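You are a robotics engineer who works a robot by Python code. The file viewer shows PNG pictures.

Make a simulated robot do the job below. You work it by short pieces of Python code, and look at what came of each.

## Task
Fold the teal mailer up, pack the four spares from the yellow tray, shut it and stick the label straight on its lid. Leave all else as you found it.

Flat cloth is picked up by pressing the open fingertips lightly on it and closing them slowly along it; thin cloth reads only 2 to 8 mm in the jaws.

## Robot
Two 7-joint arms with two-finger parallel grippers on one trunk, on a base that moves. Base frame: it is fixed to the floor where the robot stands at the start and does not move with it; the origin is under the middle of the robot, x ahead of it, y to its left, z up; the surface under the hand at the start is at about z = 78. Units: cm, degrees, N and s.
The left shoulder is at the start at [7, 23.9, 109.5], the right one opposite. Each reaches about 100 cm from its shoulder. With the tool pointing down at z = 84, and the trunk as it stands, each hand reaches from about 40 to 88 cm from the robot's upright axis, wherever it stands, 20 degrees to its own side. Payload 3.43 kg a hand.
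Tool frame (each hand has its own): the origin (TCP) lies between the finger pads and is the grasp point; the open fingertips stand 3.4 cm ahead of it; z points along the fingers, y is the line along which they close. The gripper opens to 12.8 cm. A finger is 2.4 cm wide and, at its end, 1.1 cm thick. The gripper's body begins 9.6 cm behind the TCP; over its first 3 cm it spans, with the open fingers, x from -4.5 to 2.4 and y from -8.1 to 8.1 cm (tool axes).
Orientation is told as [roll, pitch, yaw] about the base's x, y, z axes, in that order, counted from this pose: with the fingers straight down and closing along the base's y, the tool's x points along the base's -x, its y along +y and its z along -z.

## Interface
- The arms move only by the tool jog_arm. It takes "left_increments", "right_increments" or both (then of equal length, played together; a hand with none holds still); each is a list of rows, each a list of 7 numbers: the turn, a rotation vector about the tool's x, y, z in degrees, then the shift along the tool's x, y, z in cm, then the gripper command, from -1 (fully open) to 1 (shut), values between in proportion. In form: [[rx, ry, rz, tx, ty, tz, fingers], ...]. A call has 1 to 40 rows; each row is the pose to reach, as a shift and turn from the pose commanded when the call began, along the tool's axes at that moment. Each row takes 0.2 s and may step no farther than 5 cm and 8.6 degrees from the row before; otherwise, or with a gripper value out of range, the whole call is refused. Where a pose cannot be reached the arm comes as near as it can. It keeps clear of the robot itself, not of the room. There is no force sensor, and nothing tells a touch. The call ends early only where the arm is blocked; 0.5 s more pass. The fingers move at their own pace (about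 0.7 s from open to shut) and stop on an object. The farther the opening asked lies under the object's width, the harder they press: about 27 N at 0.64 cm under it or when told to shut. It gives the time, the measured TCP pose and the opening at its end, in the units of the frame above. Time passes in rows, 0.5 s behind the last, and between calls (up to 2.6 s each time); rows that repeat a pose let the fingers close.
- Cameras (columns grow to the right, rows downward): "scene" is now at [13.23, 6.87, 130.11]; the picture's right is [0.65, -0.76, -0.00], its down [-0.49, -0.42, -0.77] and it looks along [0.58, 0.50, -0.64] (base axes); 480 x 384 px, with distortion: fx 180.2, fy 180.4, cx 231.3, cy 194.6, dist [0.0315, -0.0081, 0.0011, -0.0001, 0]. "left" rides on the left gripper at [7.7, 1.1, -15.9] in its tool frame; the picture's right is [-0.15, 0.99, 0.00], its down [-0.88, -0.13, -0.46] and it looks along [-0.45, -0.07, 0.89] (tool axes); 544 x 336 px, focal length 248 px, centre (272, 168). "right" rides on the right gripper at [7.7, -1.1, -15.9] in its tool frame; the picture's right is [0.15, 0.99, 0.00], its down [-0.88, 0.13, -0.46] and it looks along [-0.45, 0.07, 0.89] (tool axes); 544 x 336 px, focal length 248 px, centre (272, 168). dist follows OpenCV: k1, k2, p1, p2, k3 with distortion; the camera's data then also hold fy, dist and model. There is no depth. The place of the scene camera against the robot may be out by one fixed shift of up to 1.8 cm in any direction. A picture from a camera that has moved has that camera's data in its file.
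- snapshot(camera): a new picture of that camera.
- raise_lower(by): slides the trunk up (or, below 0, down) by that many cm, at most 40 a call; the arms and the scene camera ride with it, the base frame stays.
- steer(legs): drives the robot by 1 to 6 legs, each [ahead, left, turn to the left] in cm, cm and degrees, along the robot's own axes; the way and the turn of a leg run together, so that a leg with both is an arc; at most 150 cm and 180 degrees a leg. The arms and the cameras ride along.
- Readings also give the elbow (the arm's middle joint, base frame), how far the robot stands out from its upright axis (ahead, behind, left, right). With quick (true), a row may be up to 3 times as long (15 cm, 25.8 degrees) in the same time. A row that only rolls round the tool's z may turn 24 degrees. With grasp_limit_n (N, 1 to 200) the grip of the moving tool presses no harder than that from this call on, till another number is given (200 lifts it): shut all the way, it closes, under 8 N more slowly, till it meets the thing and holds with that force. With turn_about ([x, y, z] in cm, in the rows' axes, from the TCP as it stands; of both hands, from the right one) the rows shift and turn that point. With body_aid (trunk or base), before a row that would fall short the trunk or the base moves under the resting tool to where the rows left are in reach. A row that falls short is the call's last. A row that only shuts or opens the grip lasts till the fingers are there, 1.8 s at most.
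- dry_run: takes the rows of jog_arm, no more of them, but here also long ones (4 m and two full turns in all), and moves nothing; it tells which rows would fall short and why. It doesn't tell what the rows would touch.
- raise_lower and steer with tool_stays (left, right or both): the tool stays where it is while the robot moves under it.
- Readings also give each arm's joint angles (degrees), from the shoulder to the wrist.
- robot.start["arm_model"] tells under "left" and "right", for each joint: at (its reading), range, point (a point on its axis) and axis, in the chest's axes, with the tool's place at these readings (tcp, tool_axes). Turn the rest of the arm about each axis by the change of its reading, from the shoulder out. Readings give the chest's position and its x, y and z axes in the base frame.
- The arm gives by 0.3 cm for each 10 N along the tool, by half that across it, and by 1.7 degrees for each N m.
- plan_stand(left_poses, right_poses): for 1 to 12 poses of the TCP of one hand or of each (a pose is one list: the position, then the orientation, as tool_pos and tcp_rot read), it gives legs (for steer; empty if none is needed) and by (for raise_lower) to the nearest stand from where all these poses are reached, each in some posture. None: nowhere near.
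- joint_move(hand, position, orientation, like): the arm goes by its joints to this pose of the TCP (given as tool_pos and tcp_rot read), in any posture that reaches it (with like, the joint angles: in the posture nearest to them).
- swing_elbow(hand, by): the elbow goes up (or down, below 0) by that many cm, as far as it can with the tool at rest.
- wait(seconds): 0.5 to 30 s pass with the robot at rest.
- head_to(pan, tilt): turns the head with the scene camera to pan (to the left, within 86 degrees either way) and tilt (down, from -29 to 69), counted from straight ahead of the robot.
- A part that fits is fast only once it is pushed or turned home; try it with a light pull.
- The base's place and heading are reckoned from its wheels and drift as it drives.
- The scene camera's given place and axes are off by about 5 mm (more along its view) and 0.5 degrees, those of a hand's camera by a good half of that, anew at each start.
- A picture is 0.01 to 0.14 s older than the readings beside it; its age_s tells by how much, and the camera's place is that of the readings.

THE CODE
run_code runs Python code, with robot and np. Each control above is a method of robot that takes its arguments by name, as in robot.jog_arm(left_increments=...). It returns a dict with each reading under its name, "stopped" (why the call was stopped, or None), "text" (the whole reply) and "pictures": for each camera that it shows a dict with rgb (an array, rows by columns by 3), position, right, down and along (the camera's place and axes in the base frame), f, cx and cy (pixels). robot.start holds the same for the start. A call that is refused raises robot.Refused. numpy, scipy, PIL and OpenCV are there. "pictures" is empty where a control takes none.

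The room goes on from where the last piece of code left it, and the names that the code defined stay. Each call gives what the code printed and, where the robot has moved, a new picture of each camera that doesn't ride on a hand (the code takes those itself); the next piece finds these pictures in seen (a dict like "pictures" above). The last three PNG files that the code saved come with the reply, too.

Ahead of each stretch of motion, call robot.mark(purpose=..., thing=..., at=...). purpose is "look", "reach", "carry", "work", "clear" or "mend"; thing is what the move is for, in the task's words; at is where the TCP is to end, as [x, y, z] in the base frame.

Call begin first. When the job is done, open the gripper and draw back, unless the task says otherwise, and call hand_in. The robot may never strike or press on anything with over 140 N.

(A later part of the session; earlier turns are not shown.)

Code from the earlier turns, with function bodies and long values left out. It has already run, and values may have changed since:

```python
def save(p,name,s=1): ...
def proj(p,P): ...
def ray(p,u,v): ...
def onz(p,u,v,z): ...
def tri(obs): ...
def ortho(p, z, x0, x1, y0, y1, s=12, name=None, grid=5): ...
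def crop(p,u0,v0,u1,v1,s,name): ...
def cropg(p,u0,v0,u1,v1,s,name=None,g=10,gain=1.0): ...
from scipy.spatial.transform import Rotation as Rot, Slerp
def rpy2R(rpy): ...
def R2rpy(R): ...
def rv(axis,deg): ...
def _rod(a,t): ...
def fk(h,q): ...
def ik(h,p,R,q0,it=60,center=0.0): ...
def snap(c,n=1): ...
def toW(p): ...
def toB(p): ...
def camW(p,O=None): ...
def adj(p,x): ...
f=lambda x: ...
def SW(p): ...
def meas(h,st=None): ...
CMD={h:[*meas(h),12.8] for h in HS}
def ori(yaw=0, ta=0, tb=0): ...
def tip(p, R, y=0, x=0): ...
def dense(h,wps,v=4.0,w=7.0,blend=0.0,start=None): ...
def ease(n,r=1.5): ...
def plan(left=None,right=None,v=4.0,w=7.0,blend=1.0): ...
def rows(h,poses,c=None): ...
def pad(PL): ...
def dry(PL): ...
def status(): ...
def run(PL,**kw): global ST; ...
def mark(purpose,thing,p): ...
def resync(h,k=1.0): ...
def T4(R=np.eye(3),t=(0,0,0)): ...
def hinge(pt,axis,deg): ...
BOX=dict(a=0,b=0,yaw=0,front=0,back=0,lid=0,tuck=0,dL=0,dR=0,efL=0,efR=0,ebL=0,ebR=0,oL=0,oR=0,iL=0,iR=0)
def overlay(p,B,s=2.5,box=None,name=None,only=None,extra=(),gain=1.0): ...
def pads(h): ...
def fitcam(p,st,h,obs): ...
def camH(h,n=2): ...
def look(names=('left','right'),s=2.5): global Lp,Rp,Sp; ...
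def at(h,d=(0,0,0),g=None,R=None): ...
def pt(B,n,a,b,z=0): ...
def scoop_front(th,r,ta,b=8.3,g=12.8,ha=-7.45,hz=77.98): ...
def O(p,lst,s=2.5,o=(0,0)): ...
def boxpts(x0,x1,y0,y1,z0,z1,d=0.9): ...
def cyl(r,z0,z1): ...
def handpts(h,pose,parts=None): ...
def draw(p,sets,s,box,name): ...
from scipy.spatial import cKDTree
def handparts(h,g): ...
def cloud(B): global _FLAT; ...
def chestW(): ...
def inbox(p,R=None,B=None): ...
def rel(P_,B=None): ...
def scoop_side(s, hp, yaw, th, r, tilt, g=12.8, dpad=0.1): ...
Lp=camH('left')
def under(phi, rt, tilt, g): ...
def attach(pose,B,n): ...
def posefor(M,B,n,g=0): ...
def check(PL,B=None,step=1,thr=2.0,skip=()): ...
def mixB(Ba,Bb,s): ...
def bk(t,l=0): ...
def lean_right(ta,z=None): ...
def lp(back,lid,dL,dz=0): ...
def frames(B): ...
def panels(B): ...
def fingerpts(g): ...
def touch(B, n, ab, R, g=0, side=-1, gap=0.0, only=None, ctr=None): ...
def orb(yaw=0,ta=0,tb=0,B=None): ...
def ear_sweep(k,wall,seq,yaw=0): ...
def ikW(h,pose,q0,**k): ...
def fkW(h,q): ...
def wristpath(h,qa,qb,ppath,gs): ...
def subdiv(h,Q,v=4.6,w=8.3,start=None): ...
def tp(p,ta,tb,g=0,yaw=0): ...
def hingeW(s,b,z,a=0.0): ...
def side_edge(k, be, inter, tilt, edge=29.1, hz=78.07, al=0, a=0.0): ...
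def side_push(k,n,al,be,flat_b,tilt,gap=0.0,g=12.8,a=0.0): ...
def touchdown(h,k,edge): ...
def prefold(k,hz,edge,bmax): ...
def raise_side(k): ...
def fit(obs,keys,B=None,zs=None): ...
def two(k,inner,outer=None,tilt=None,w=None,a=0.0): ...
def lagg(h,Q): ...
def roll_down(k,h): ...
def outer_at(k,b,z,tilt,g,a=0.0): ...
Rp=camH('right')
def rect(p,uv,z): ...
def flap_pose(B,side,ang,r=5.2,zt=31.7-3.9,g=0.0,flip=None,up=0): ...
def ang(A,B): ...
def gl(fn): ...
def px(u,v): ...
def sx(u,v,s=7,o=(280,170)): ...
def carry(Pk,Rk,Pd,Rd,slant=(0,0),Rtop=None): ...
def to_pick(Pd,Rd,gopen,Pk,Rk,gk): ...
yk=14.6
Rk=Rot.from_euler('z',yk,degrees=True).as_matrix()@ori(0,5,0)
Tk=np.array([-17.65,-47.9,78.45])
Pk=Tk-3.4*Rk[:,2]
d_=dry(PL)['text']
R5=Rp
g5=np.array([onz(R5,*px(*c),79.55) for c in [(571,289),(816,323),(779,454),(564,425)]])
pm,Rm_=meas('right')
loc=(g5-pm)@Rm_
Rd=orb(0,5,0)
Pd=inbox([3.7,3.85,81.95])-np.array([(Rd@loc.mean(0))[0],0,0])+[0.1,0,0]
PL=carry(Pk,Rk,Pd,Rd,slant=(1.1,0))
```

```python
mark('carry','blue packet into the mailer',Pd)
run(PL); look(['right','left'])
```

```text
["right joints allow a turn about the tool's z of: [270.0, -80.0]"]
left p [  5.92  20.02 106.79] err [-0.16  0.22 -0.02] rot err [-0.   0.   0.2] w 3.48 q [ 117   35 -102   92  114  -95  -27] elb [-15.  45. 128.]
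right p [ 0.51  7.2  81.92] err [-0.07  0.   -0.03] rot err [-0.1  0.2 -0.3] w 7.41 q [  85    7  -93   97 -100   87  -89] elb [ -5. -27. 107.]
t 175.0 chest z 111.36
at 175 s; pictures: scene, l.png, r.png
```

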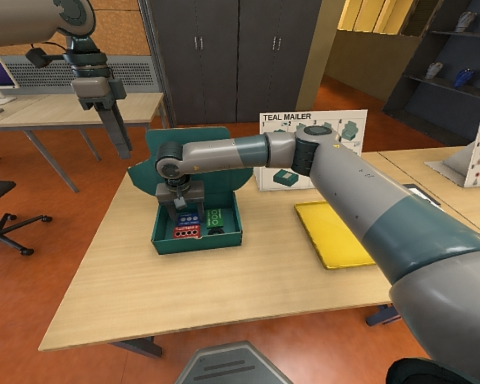

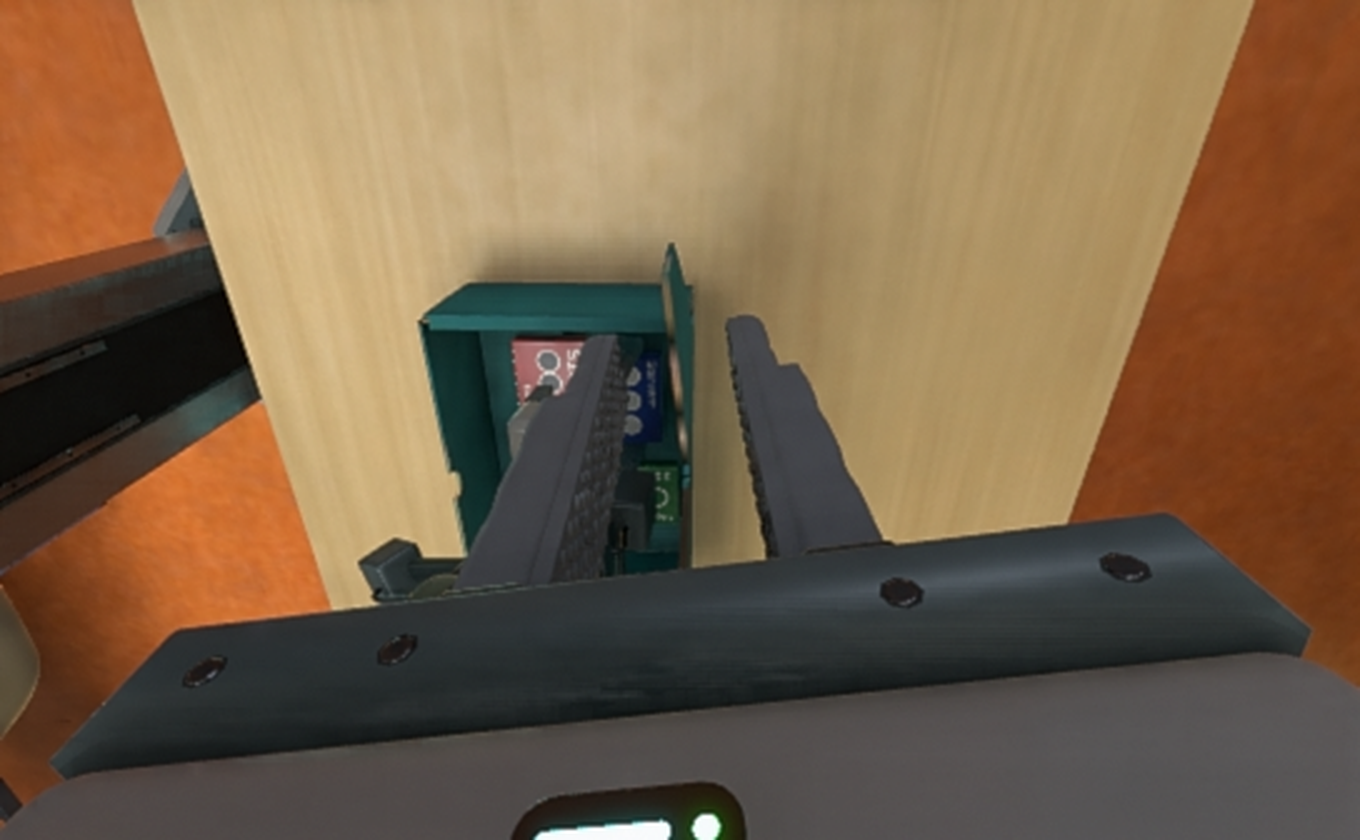

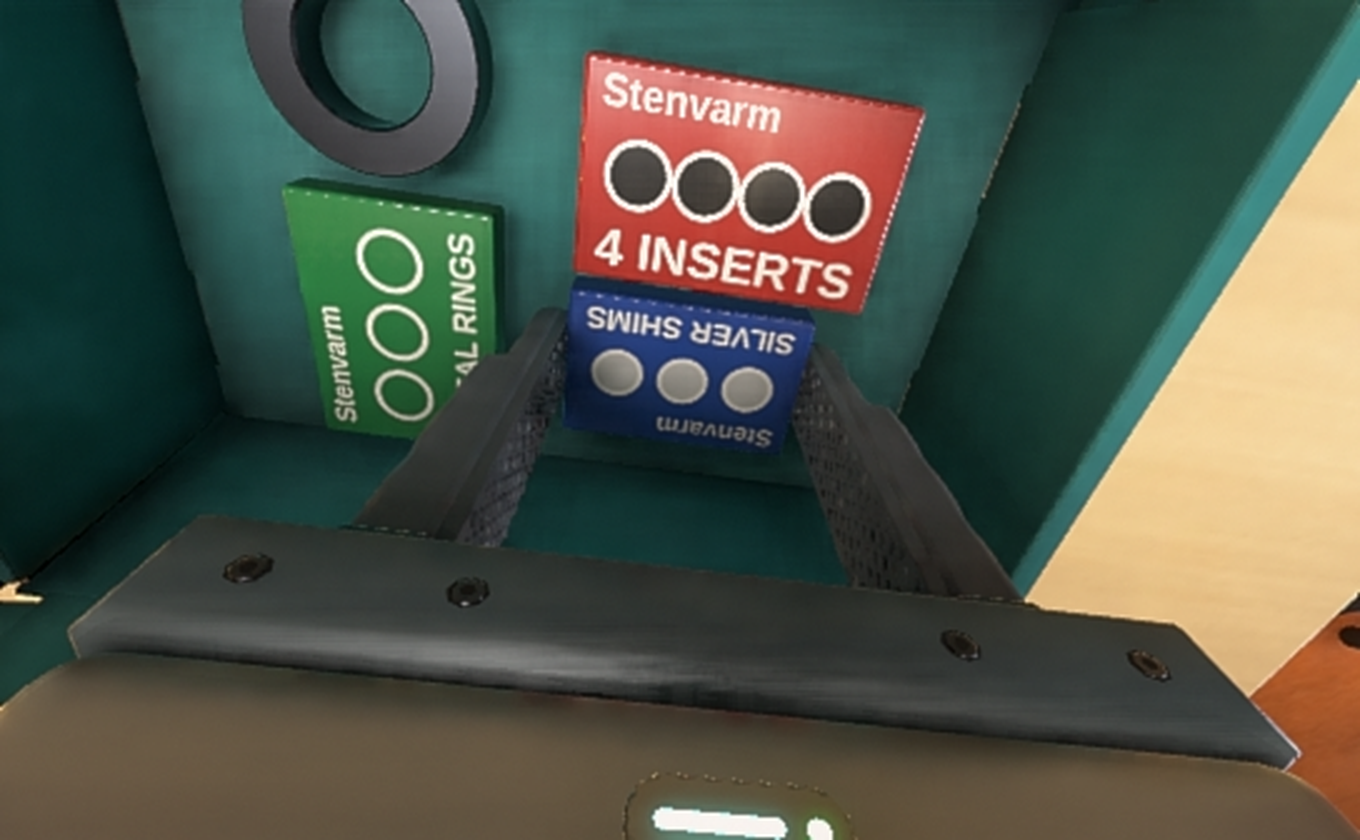

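```python
L6=Lp
Rw=flap_pose(BOX,'R',0,up=5.0,g=3.5)
CMDs=CMD['right']; CMD['right']=[CMDs[0],CMDs[1],8.2]
PL=plan(right=[(Pd+[0,0,3],Rd,8.2),(Pd+[-0.4,-0.5,10.5],Rd,8.2),([-1.0,-3,101.5],ori(-22,3),5.0),([2.2,-10.5,106.6],ori(-62),3.5),(Rw[0],Rw[1],3.5)],v=4.0,w=8.0)
CMD['right']=CMDs
check(PL,BOX,thr=2.0); d_=dry(PL)['text']; print(d_[:100],len(PL['right']))
```

```text
0 r.body-lid 1.9; r.body-dL 2.0
5 r.body-tuck 1.8
end q {'right': (array([105,  27, -84,  88, -74, 104, -26]), array([ -9., -41., 122.]))}
16 rows; every row is in reach
every row is in reach 16
at 175 s; pictures: scene
```

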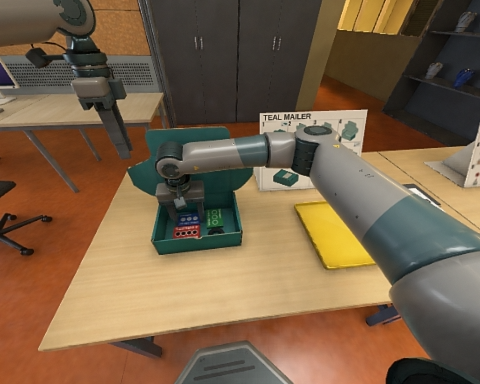

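```python
mark('clear','blue packet in the mailer',Pd)
run({'right':[[Pd,Rd,8.2]]})
mark('reach','dust flaps of the lid',Rw[0])
run(PL,grasp_limit_n=200); look(['right','left'])
Sp=SW(snap('scene',3))
overlay(Lp,BOX,2.5,None,'l.png',only=['lid','tuck','dL','dR','front']); overlay(Rp,BOX,2.5,None,'r.png',only=['lid','tuck','dL','dR','front']); overlay(Sp,BOX,5,(110,100,290,270),'s.png',only=['lid','tuck','dL','dR','front'])
```

```text
["right joints allow a turn about the tool's z of: [270.0, -80.0]"]
left p [  5.93  20.02 106.79] err [-0.15  0.22 -0.02] rot err [-0.   0.   0.2] w 3.48 q [ 117   35 -102   92  114  -95  -27] elb [-15.  45. 128.]
right p [ 0.49  7.18 81.91] err [-0.08 -0.02 -0.04] rot err [-0.1  0.2 -0.3] w 8.21 q [  85    7  -93   97 -100   87  -89] elb [ -5. -27. 107.]
t 175.8 chest z 111.36
["right joints allow a turn about the tool's z of: [220.0, -140.0]"]
left p [  6.13  19.91 106.84] err [0.05 0.11 0.03] rot err [ 0.2  0.1 -0. ] w 3.48 q [ 118   35 -102   92  115  -95  -27] elb [-15.  46. 127.]
right p [  6.56 -13.27 106.2 ] err [-0.22 -0.12 -0.07] rot err [-0.  -0.1 -0.1] w 3.51 q [107  28 -87  90 -72 102 -26] elb [-10. -41. 123.]
t 179.6 chest z 111.03
at 180 s; pictures: scene, l.png, r.png, s.png
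```

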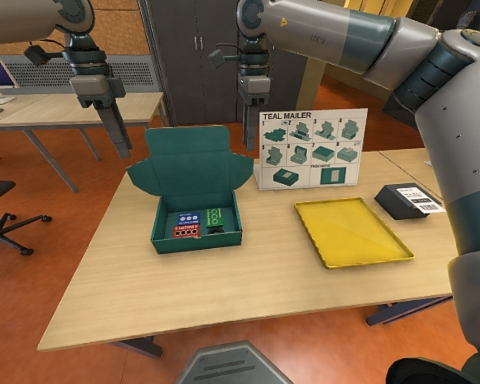

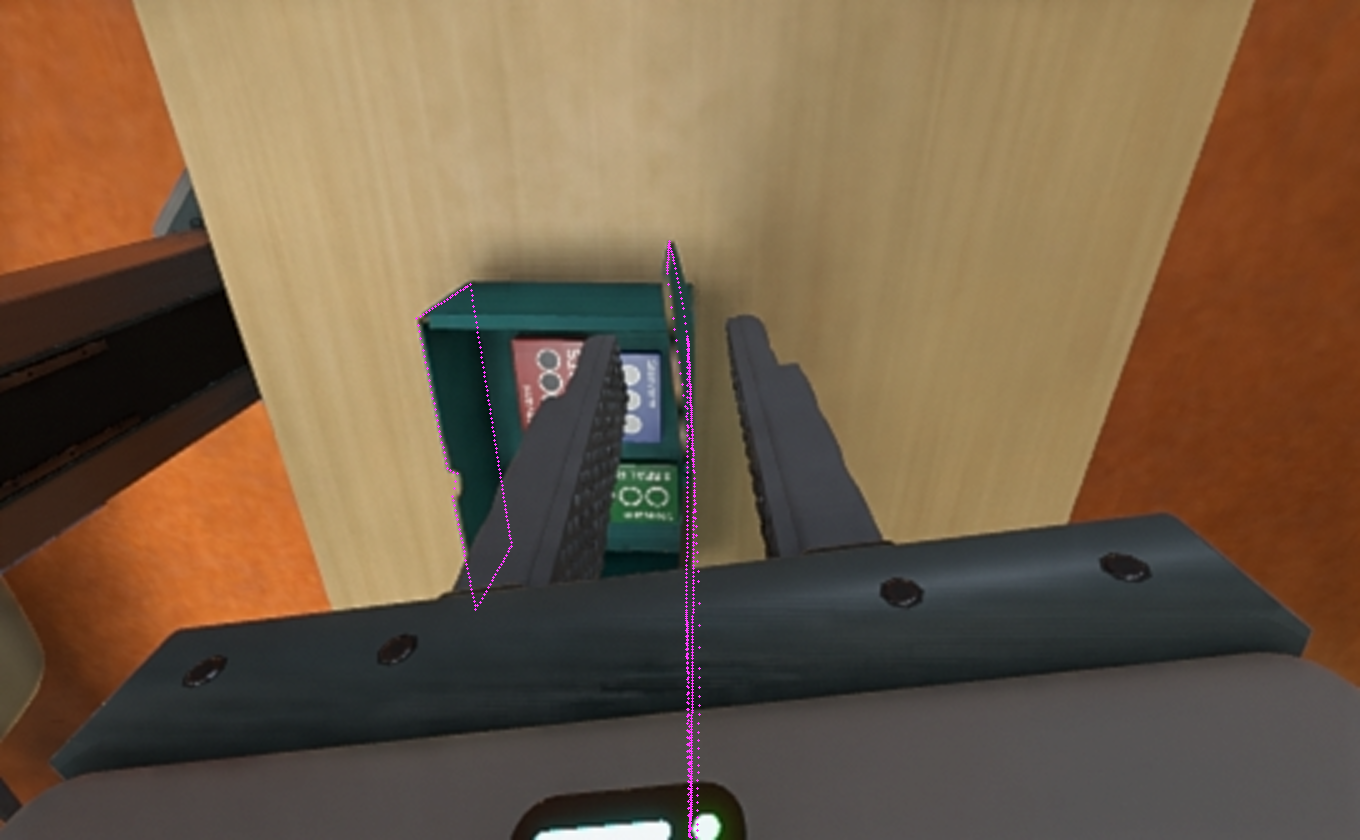

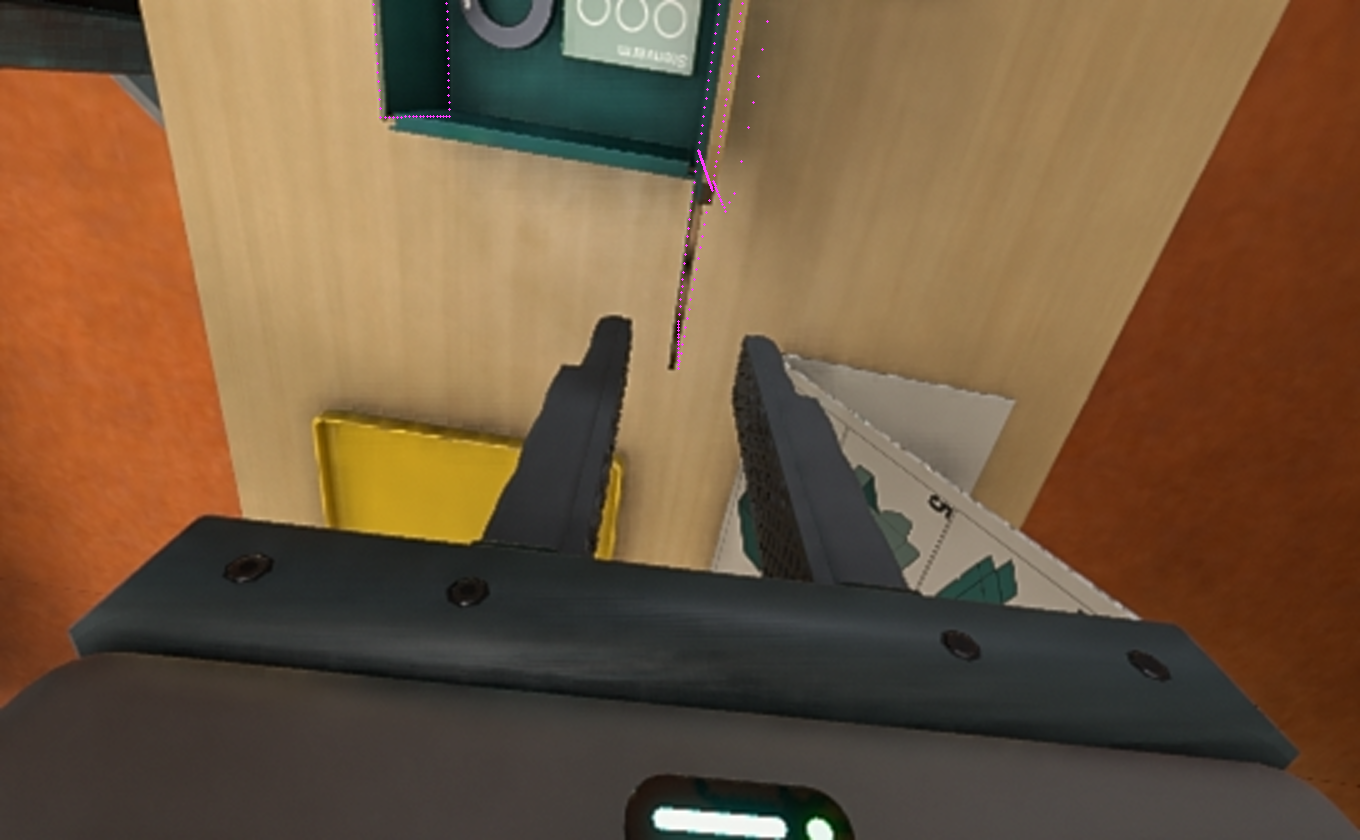

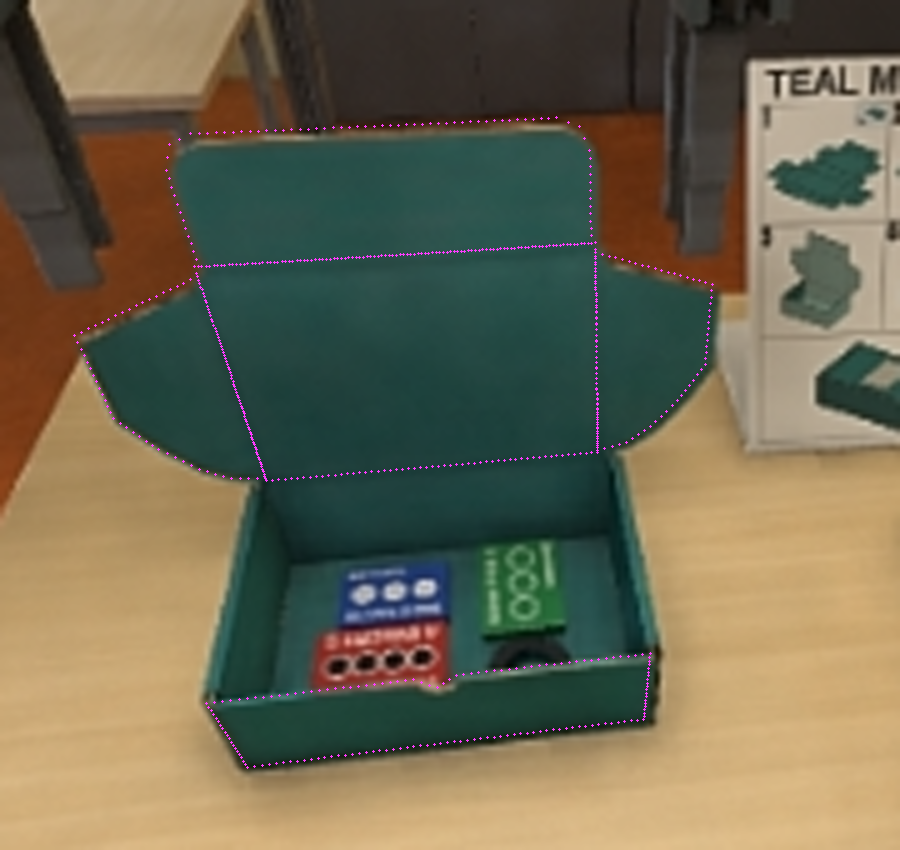

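```python
S6=Sp; R6=Rp; L6=Lp
BOX['lid']=0.5; BOX['dR']=0.5
def hh(aL,aR,r_=5.2):
    A_=handpts('left',flap_pose(BOX,'L',aL,r_,g=0.3)); B_=handpts('right',flap_pose(BOX,'R',aR,r_,g=0.3))
    if isinstance(A_,dict): A_=np.vstack(list(A_.values())); B_=np.vstack(list(B_.values()))
    return cKDTree(A_).query(B_)[0].min()
AL=[60,75,90,100,110,120,130,145]
for aR in AL: print(aR,[round(hh(aL,aR),1) for aL in AL])
for side,h_ in (('L','left'),('R','right')):
    for a_ in (0,45,90,130,140,146):
        B_=dict(BOX); B_['d'+side]=a_
        print(side,a_,end=' '); check({h_:[flap_pose(BOX,side,a_,g=0.3)]},B_,thr=1.6,skip=('d'+side,))
```

```text
60 [np.float64(12.4), np.float64(11.9), np.float64(11.0), np.float64(9.7), np.float64(8.9), np.float64(8.6), np.float64(8.7), np.float64(6.0)]
75 [np.float64(10.9), np.float64(10.2), np.float64(9.6), np.float64(8.6), np.float64(7.4), np.float64(6.9), np.float64(7.1), np.float64(5.0)]
90 [np.float64(9.9), np.float64(9.0), np.float64(8.6), np.float64(7.4), np.float64(6.4), np.float64(5.8), np.float64(5.6), np.float64(3.2)]
100 [np.float64(8.9), np.float64(8.4), np.float64(7.1), np.float64(6.1), np.float64(5.4), np.float64(5.0), np.float64(4.9), np.float64(1.7)]
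110 [np.float64(7.5), np.float64(7.0), np.float64(5.7), np.float64(4.5), np.float64(4.0), np.float64(4.0), np.float64(4.2), np.float64(1.4)]
120 [np.float64(6.0), np.float64(5.6), np.float64(4.7), np.float64(3.7), np.float64(2.5), np.float64(2.5), np.float64(3.1), np.float64(2.3)]
130 [np.float64(5.4), np.float64(4.5), np.float64(4.0), np.float64(3.3), np.float64(2.4), np.float64(1.2), np.float64(1.6), np.float64(2.9)]
145 [np.float64(6.5), np.float64(4.9), np.float64(3.8), np.float64(3.5), np.float64(3.1), np.float64(2.4), np.float64(1.2), np.float64(1.0)]
L 0 end q {'left': (array([ 112,   36, -103,   94,  110,  -90,  -34]), array([-14.,  46., 124.]))}
L 45 end q {'left': (array([ 118,   36, -109,  102,  114,  -85,   15]), array([-15.,  46., 127.]))}
L 90 0 l.body-tuck 1.4
end q {'left': (array([ 123,   31, -115,  104,  118,  -79,   63]), array([-15.,  43., 131.]))}
L 130 0 l.body-tuck 1.2
end q {'left': (array([ 126,   25, -121,  100,  123,  -74,  101]), array([-15.,  39., 133.]))}
L 140 0 l.body-tuck 1.2
end q {'left': (array([ 127,   23, -122,   98,  125,  -73,  109]), array([-15.,  37., 134.]))}
L 146 0 l.f--lid 0.8; l.f--tuck 0.7; l.body-tuck 1.2
end q {'left': (array([ 127,   22, -123,   97,  126,  -72,  115]), array([-14.,  37., 134.]))}
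R 0 end q {'right': (array([103,  28, -89,  92, -76,  98, -25]), array([ -9., -42., 120.]))}
R 45 end q {'right': (array([107,  29, -93,  99, -72,  94,  26]), array([-10., -42., 122.]))}
R 90 end q {'right': (array([111,  25, -98, 100, -68,  89,  74]), array([-10., -40., 125.]))}
R 130 0 r.body-tuck 1.2
end q {'right': (array([ 114,   19, -103,   95,  -65,   85,  112]), array([-10., -36., 127.]))}
R 140 0 r.body-tuck 1.2
end q {'right': (array([ 115,   18, -104,   94,  -64,   84,  121]), array([ -9., -35., 128.]))}
R 146 0 r.f--lid 0.8; r.f--tuck 0.7; r.body-tuck 1.2
end q {'right': (array([ 115,   17, -105,   92,  -64,   84,  126]), array([ -9., -34., 128.]))}
at 180 s; pictures: none, as the robot has not moved
```

```python
GL=flap_pose(BOX,'L',BOX['dL'],g=3.0); GR=flap_pose(BOX,'R',BOX['dR'],g=3.0)
print(GL[0],GR[0])
PL=plan(left=[(GL[0],GL[1],2.6)],right=[(GR[0],GR[1],2.6)],v=2.2)
PL['left']+=[[GL[0],GL[1],0.0]]; PL['right']+=[[GR[0],GR[1],0.0]]
print(len(PL['left']),len(PL['right']))
mark('reach','dust flaps of the lid',GL[0])
run(PL,grasp_limit_n=10); look(['right','left'])
Sp=SW(snap('scene',3))
overlay(Lp,BOX,2.5,None,'l.png',only=['lid','tuck','dL','dR','front']); overlay(Rp,BOX,2.5,None,'r.png',only=['lid','tuck','dL','dR','front']); overlay(Sp,BOX,5,(110,100,290,270),'s.png',only=['lid','tuck','dL','dR','front'])
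```

```text
[  5.67  19.8  101.32] [  6.34 -13.15 101.29]
5 5
["left joints allow a turn about the tool's z of: [150.0, -210.0]", "right joints allow a turn about the tool's z of: [220.0, -150.0]"]
left p [  5.6   19.94 101.41] err [-0.07  0.14  0.09] rot err [0.  0.1 0.1] w 0.22 q [ 114   36 -104   97  111  -90  -25] elb [-15.  47. 125.]
right p [  6.24 -13.24 101.46] err [-0.1  -0.09  0.17] rot err [-0.4  0.  -0.4] w 0.22 q [103  29 -88  94 -76  98 -23] elb [-10. -42. 120.]
t 182.8 chest z 111.12
at 183 s; pictures: scene, l.png, r.png, s.png
```

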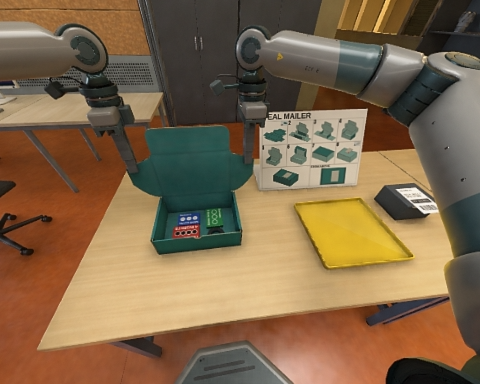

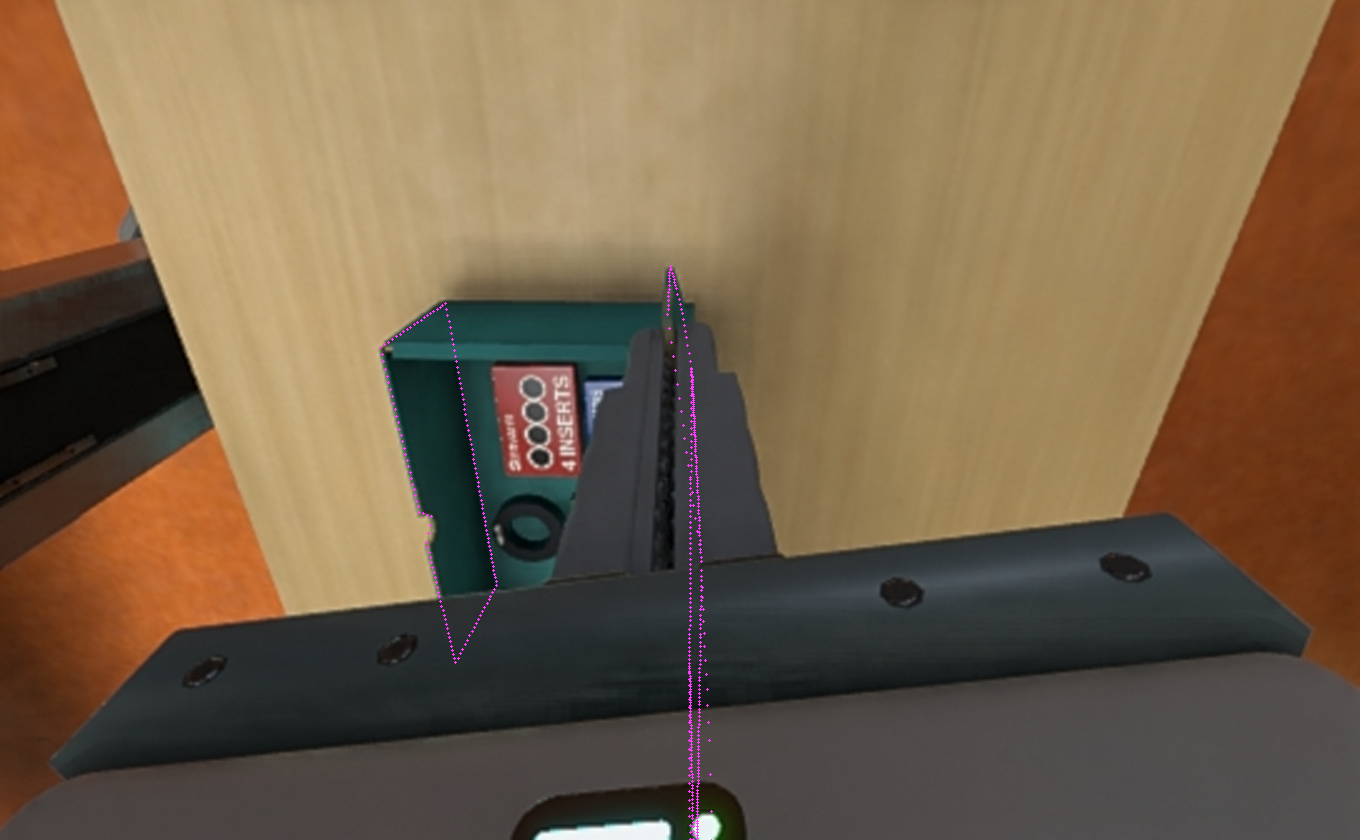

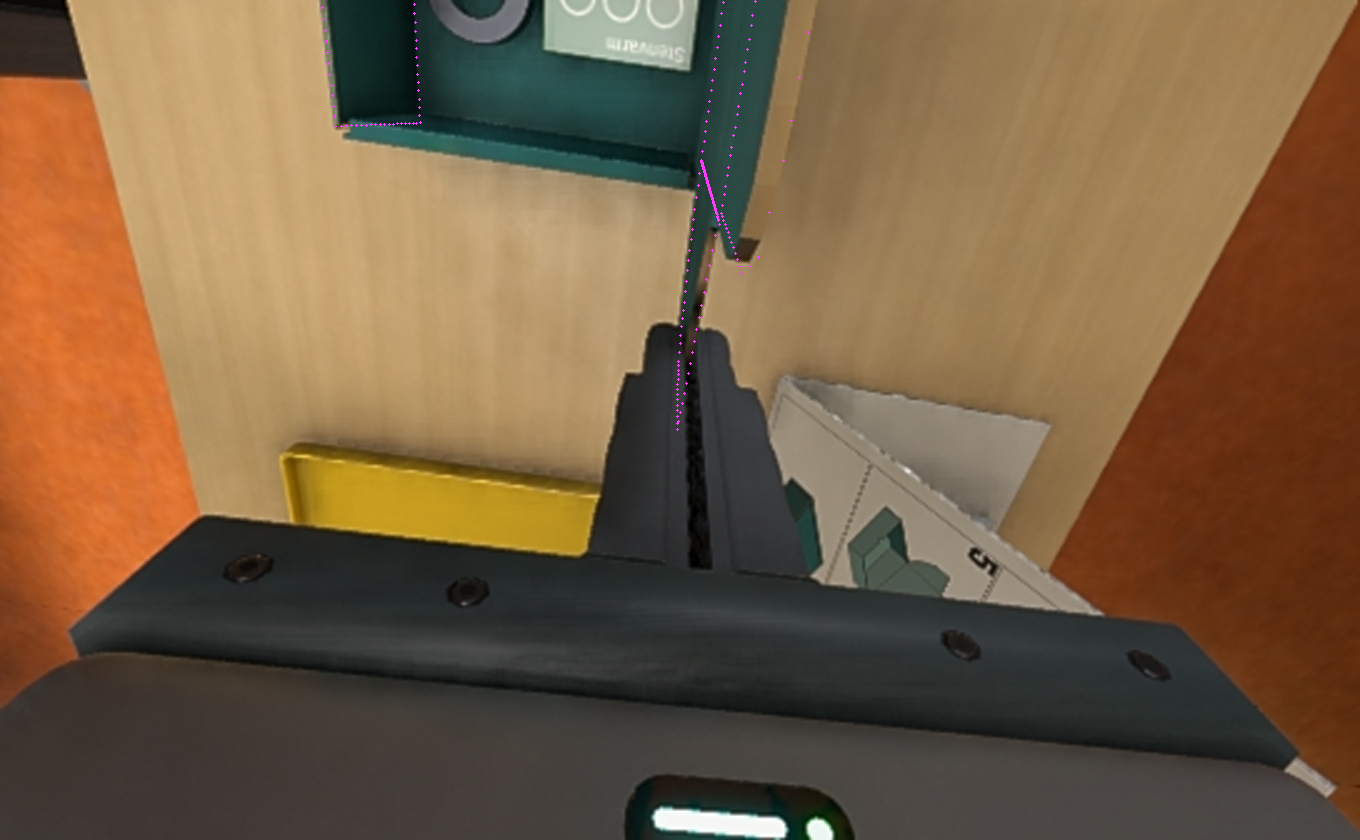

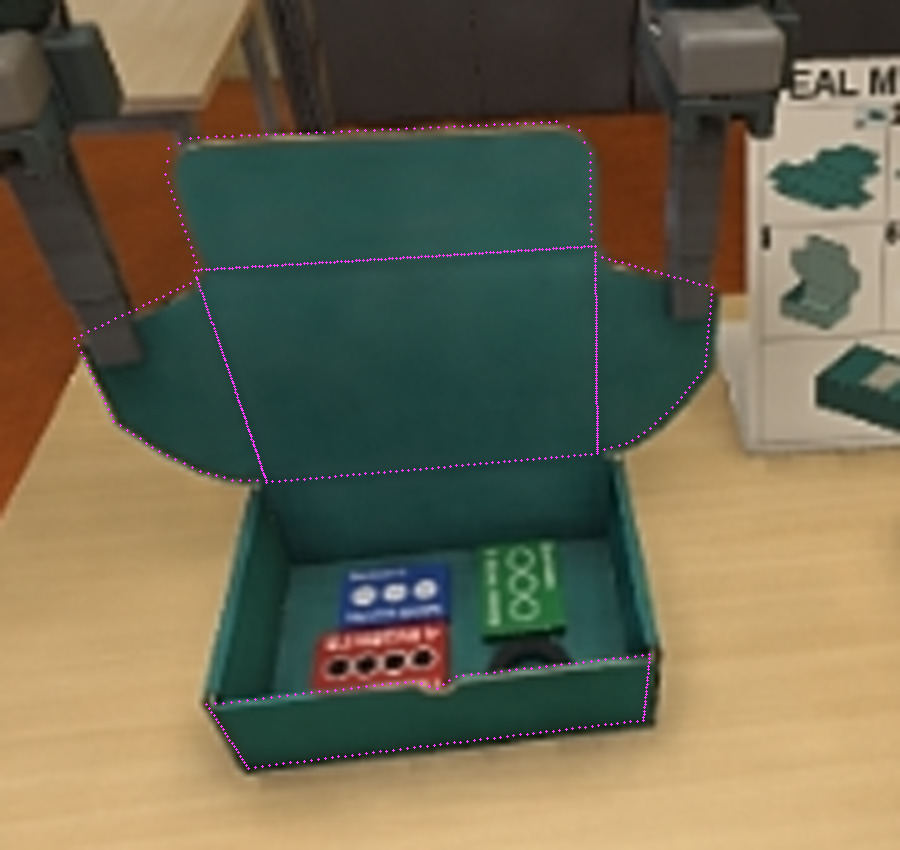

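```python
def seq(pairs):
    return {'left':[flap_pose(BOX,'L',a_) for a_,b_ in pairs],'right':[flap_pose(BOX,'R',b_) for a_,b_ in pairs]}
def ramp(a0,a1,n):
    t_=np.linspace(0,1,n+1); w_=np.minimum(1,np.minimum(np.arange(n)+1,n-np.arange(n))/2.2); c_=np.cumsum(w_)/w_.sum()
    return a0+(a1-a0)*c_
A1=list(zip(ramp(8,143,19),ramp(0.5,62,19)))
A2=list(zip(list(ramp(143,78,10))+[78]*6+list(ramp(78,90,8)), list(62+ (143-62)*np.cumsum(w_:=np.array([.15,.25,.35,.45,.55,.65,.8,.9,1,1,1,1,1,1,.8,.4]))/w_.sum())+list(ramp(143,92,8))))
print(np.round(A1).tolist()); print(np.round(A2).tolist())
print([round(hh(a_,b_),1) for a_,b_ in A2])
P1=seq(A1); P2=seq(A2)
print(np.abs(np.diff(np.array([(8,.5)]+A1+A2),axis=0)).max(0))
print(dry(P1)['text'][:300])
Pall={h_:P1[h_]+P2[h_][:20] for h_ in P1}; print(dry(Pall)['text'][:400])
```

```text
[[11.0, 2.0], [18.0, 5.0], [26.0, 9.0], [34.0, 12.0], [41.0, 16.0], [49.0, 19.0], [56.0, 23.0], [64.0, 26.0], [72.0, 30.0], [79.0, 33.0], [87.0, 36.0], [95.0, 40.0], [102.0, 43.0], [110.0, 47.0], [117.0, 50.0], [125.0, 54.0], [133.0, 57.0], [140.0, 60.0], [143.0, 62.0]]
[[140.0, 63.0], [133.0, 65.0], [125.0, 67.0], [118.0, 71.0], [110.0, 75.0], [103.0, 79.0], [96.0, 85.0], [88.0, 91.0], [81.0, 99.0], [78.0, 106.0], [78.0, 113.0], [78.0, 120.0], [78.0, 127.0], [78.0, 134.0], [78.0, 140.0], [78.0, 143.0], [79.0, 140.0], [80.0, 133.0], [82.0, 125.0], [84.0, 118.0], [86.0, 110.0], [88.0, 102.0], [89.0, 95.0], [90.0, 92.0]]
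[np.float64(7.0), np.float64(8.5), np.float64(7.8), np.float64(7.4), np.float64(7.4), np.float64(7.9), np.float64(8.5), np.float64(8.6), np.float64(8.4), np.float64(7.5), np.float64(6.4), np.float64(5.5), np.float64(4.7), np.float64(4.1), np.float64(4.2), np.float64(4.4), np.float64(4.1), np.float64(4.1), np.float64(4.8), np.float64(5.4), np.float64(6.2), np.float64(7.0), np.float64(7.9), np.float64(8.4)]
[7.62 7.58]
19 rows; every row is in reach
every row is in reach
39 rows; every row is in reach
every row is in reach
at 183 s; pictures: scene
```

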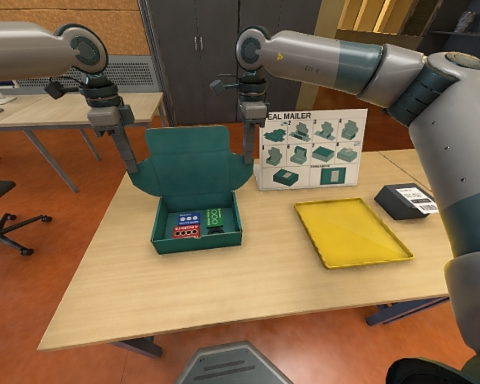

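```python
mark('work','dust flaps, folded in',P1['left'][-1][0])
run(P1); BOX['dL']=143; BOX['dR']=62
look(['right','left'])
Sp=SW(snap('scene',3))
ON=['lid','tuck','dL','dR','front']
overlay(Lp,BOX,2.5,None,'l.png',only=ON); overlay(Rp,BOX,2.5,None,'r.png',only=ON); overlay(Sp,BOX,5,(110,100,290,270),'s.png',only=ON)
```

```text
["left joints allow a turn about the tool's z of: [290.0, -70.0]", "right joints allow a turn about the tool's z of: [150.0, -220.0]"]
left p [  3.15  10.6  101.47] err [-0.1   0.1   0.05] rot err [-0.1 -0.  -0.4] w 0.36 q [ 126   23 -121   99  124  -74  113] elb [-15.  38. 133.]
right p [  1.65 -10.6  101.51] err [-0.15 -0.2   0.03] rot err [-0.1 -0.2 -0.3] w 0.22 q [109  29 -94 102 -71  93  46] elb [-11. -42. 123.]
t 187.3 chest z 110.94
at 187 s; pictures: scene, l.png, r.png, s.png
```

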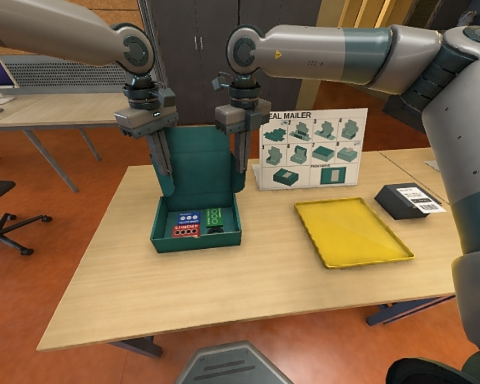

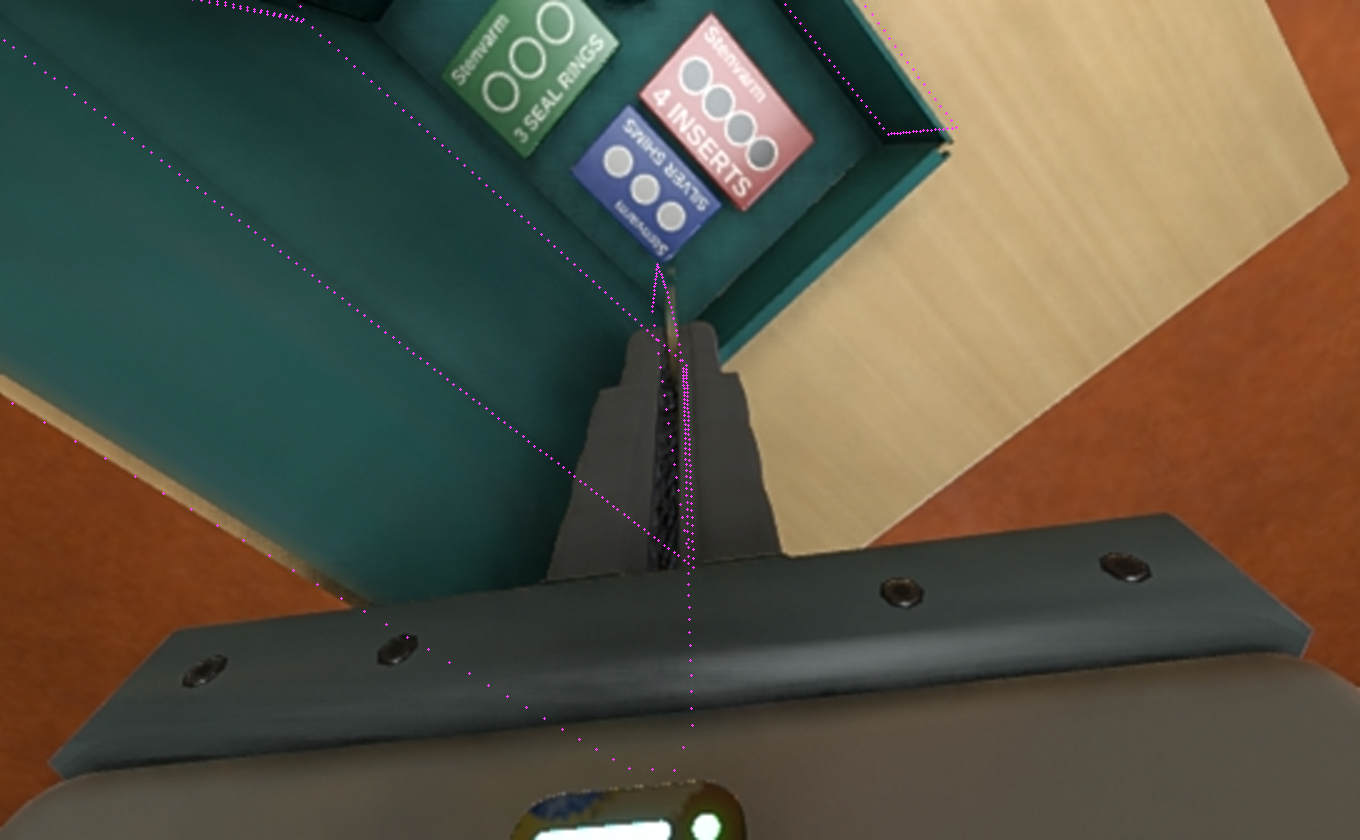

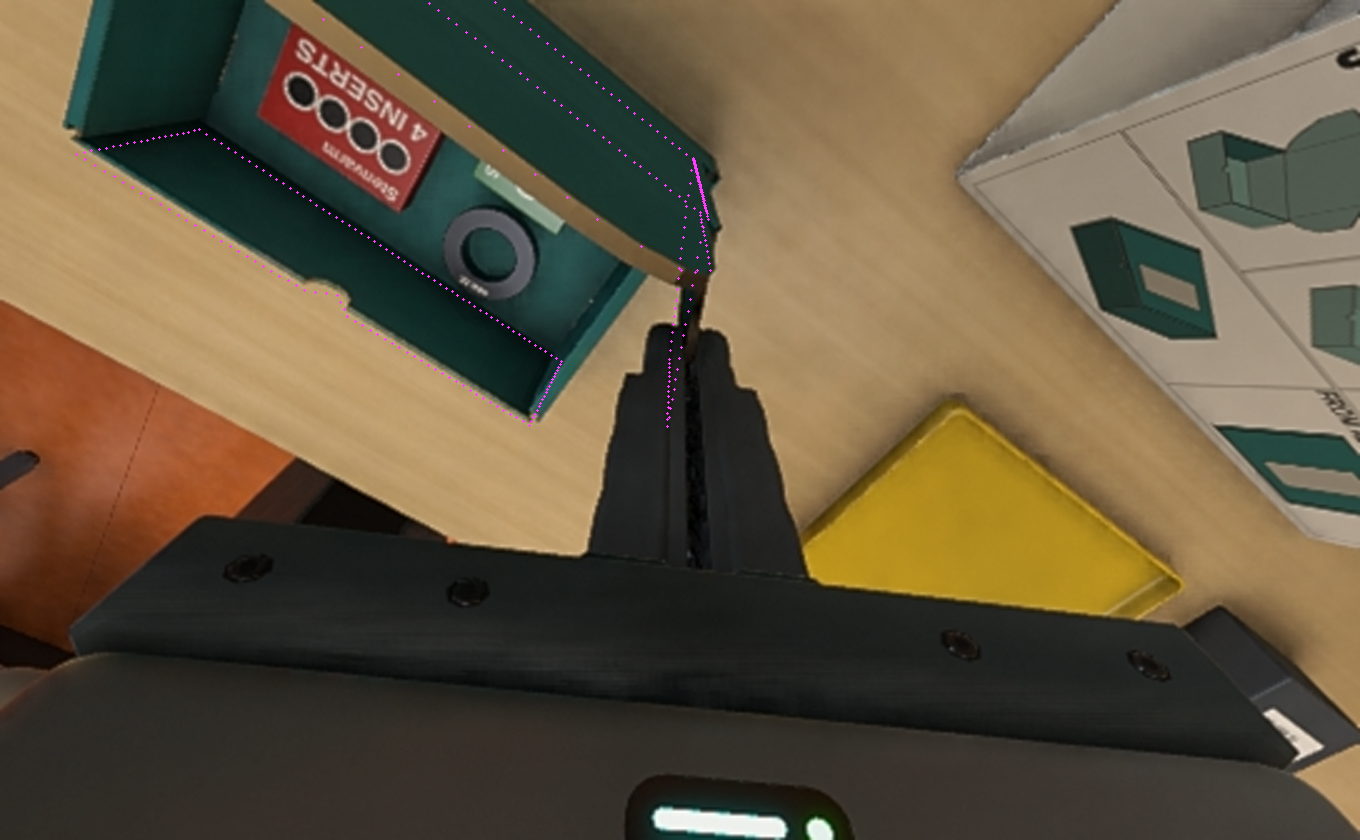

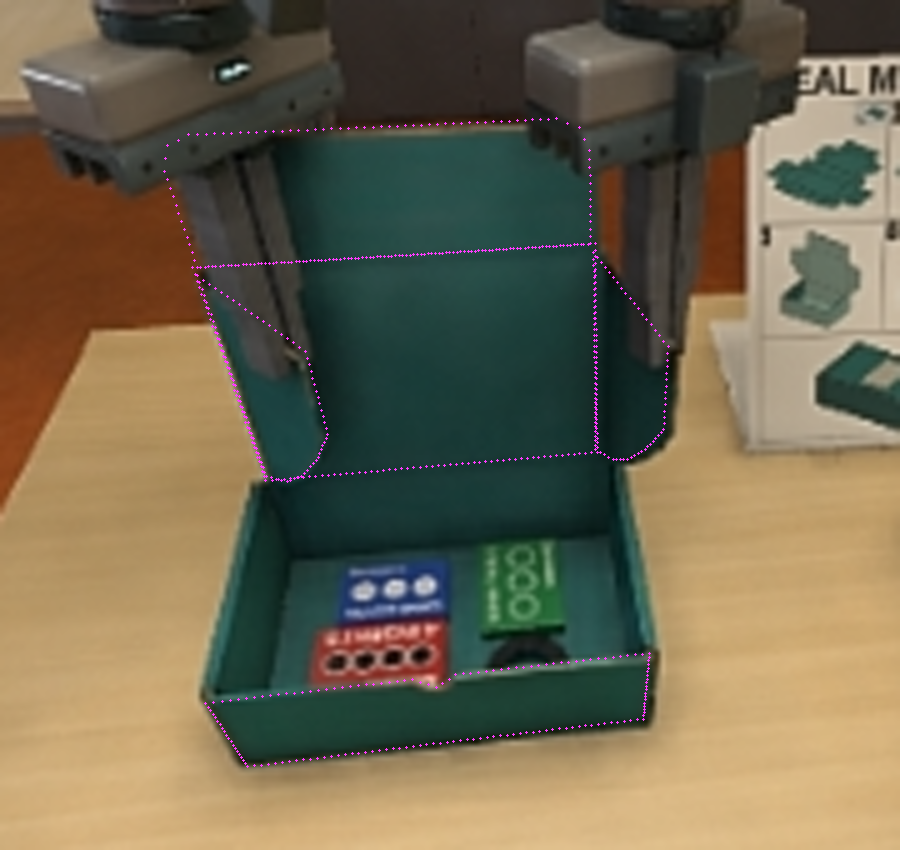

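```python
BOX['dL']=8; BOX['dR']=0.5
A2=[(144.5,62.3),(144.5,62.6)]+A2[:14]+[(78,140),(78,144),(78,144.5)]+A2[16:]
P2=seq(A2); print(np.abs(np.diff(np.array(A2),axis=0)).max(0))
mark('work','dust flaps, folded in',P2['right'][-1][0])
run(P2,grasp_limit_n=25); BOX['dL']=90; BOX['dR']=92
look(['right','left'])
Sp=SW(snap('scene',3))
overlay(Lp,BOX,2.5,None,'l.png',only=ON); overlay(Rp,BOX,2.5,None,'r.png',only=ON); overlay(Sp,BOX,5,(110,100,290,270),'s.png',only=ON)
```

```text
[7.45 7.58]
["left joints allow a turn about the tool's z of: [240.0, -130.0]", "right joints allow a turn about the tool's z of: [120.0, -250.0]"]
left p [  1.15  14.86 101.47] err [-0.04  0.2  -0.04] rot err [ 0.1 -0.1 -0.4] w 0.16 q [ 122   32 -113  105  117  -80   64] elb [-15.  43. 130.]
right p [  0.94  -7.94 101.54] err [-0.25 -0.16  0.03] rot err [ 0.1 -0.3  0.1] w 0.17 q [111  25 -97 102 -69  89  77] elb [-10. -40. 125.]
t 193.2 chest z 110.99
at 193 s; pictures: scene, l.png, r.png, s.png
```

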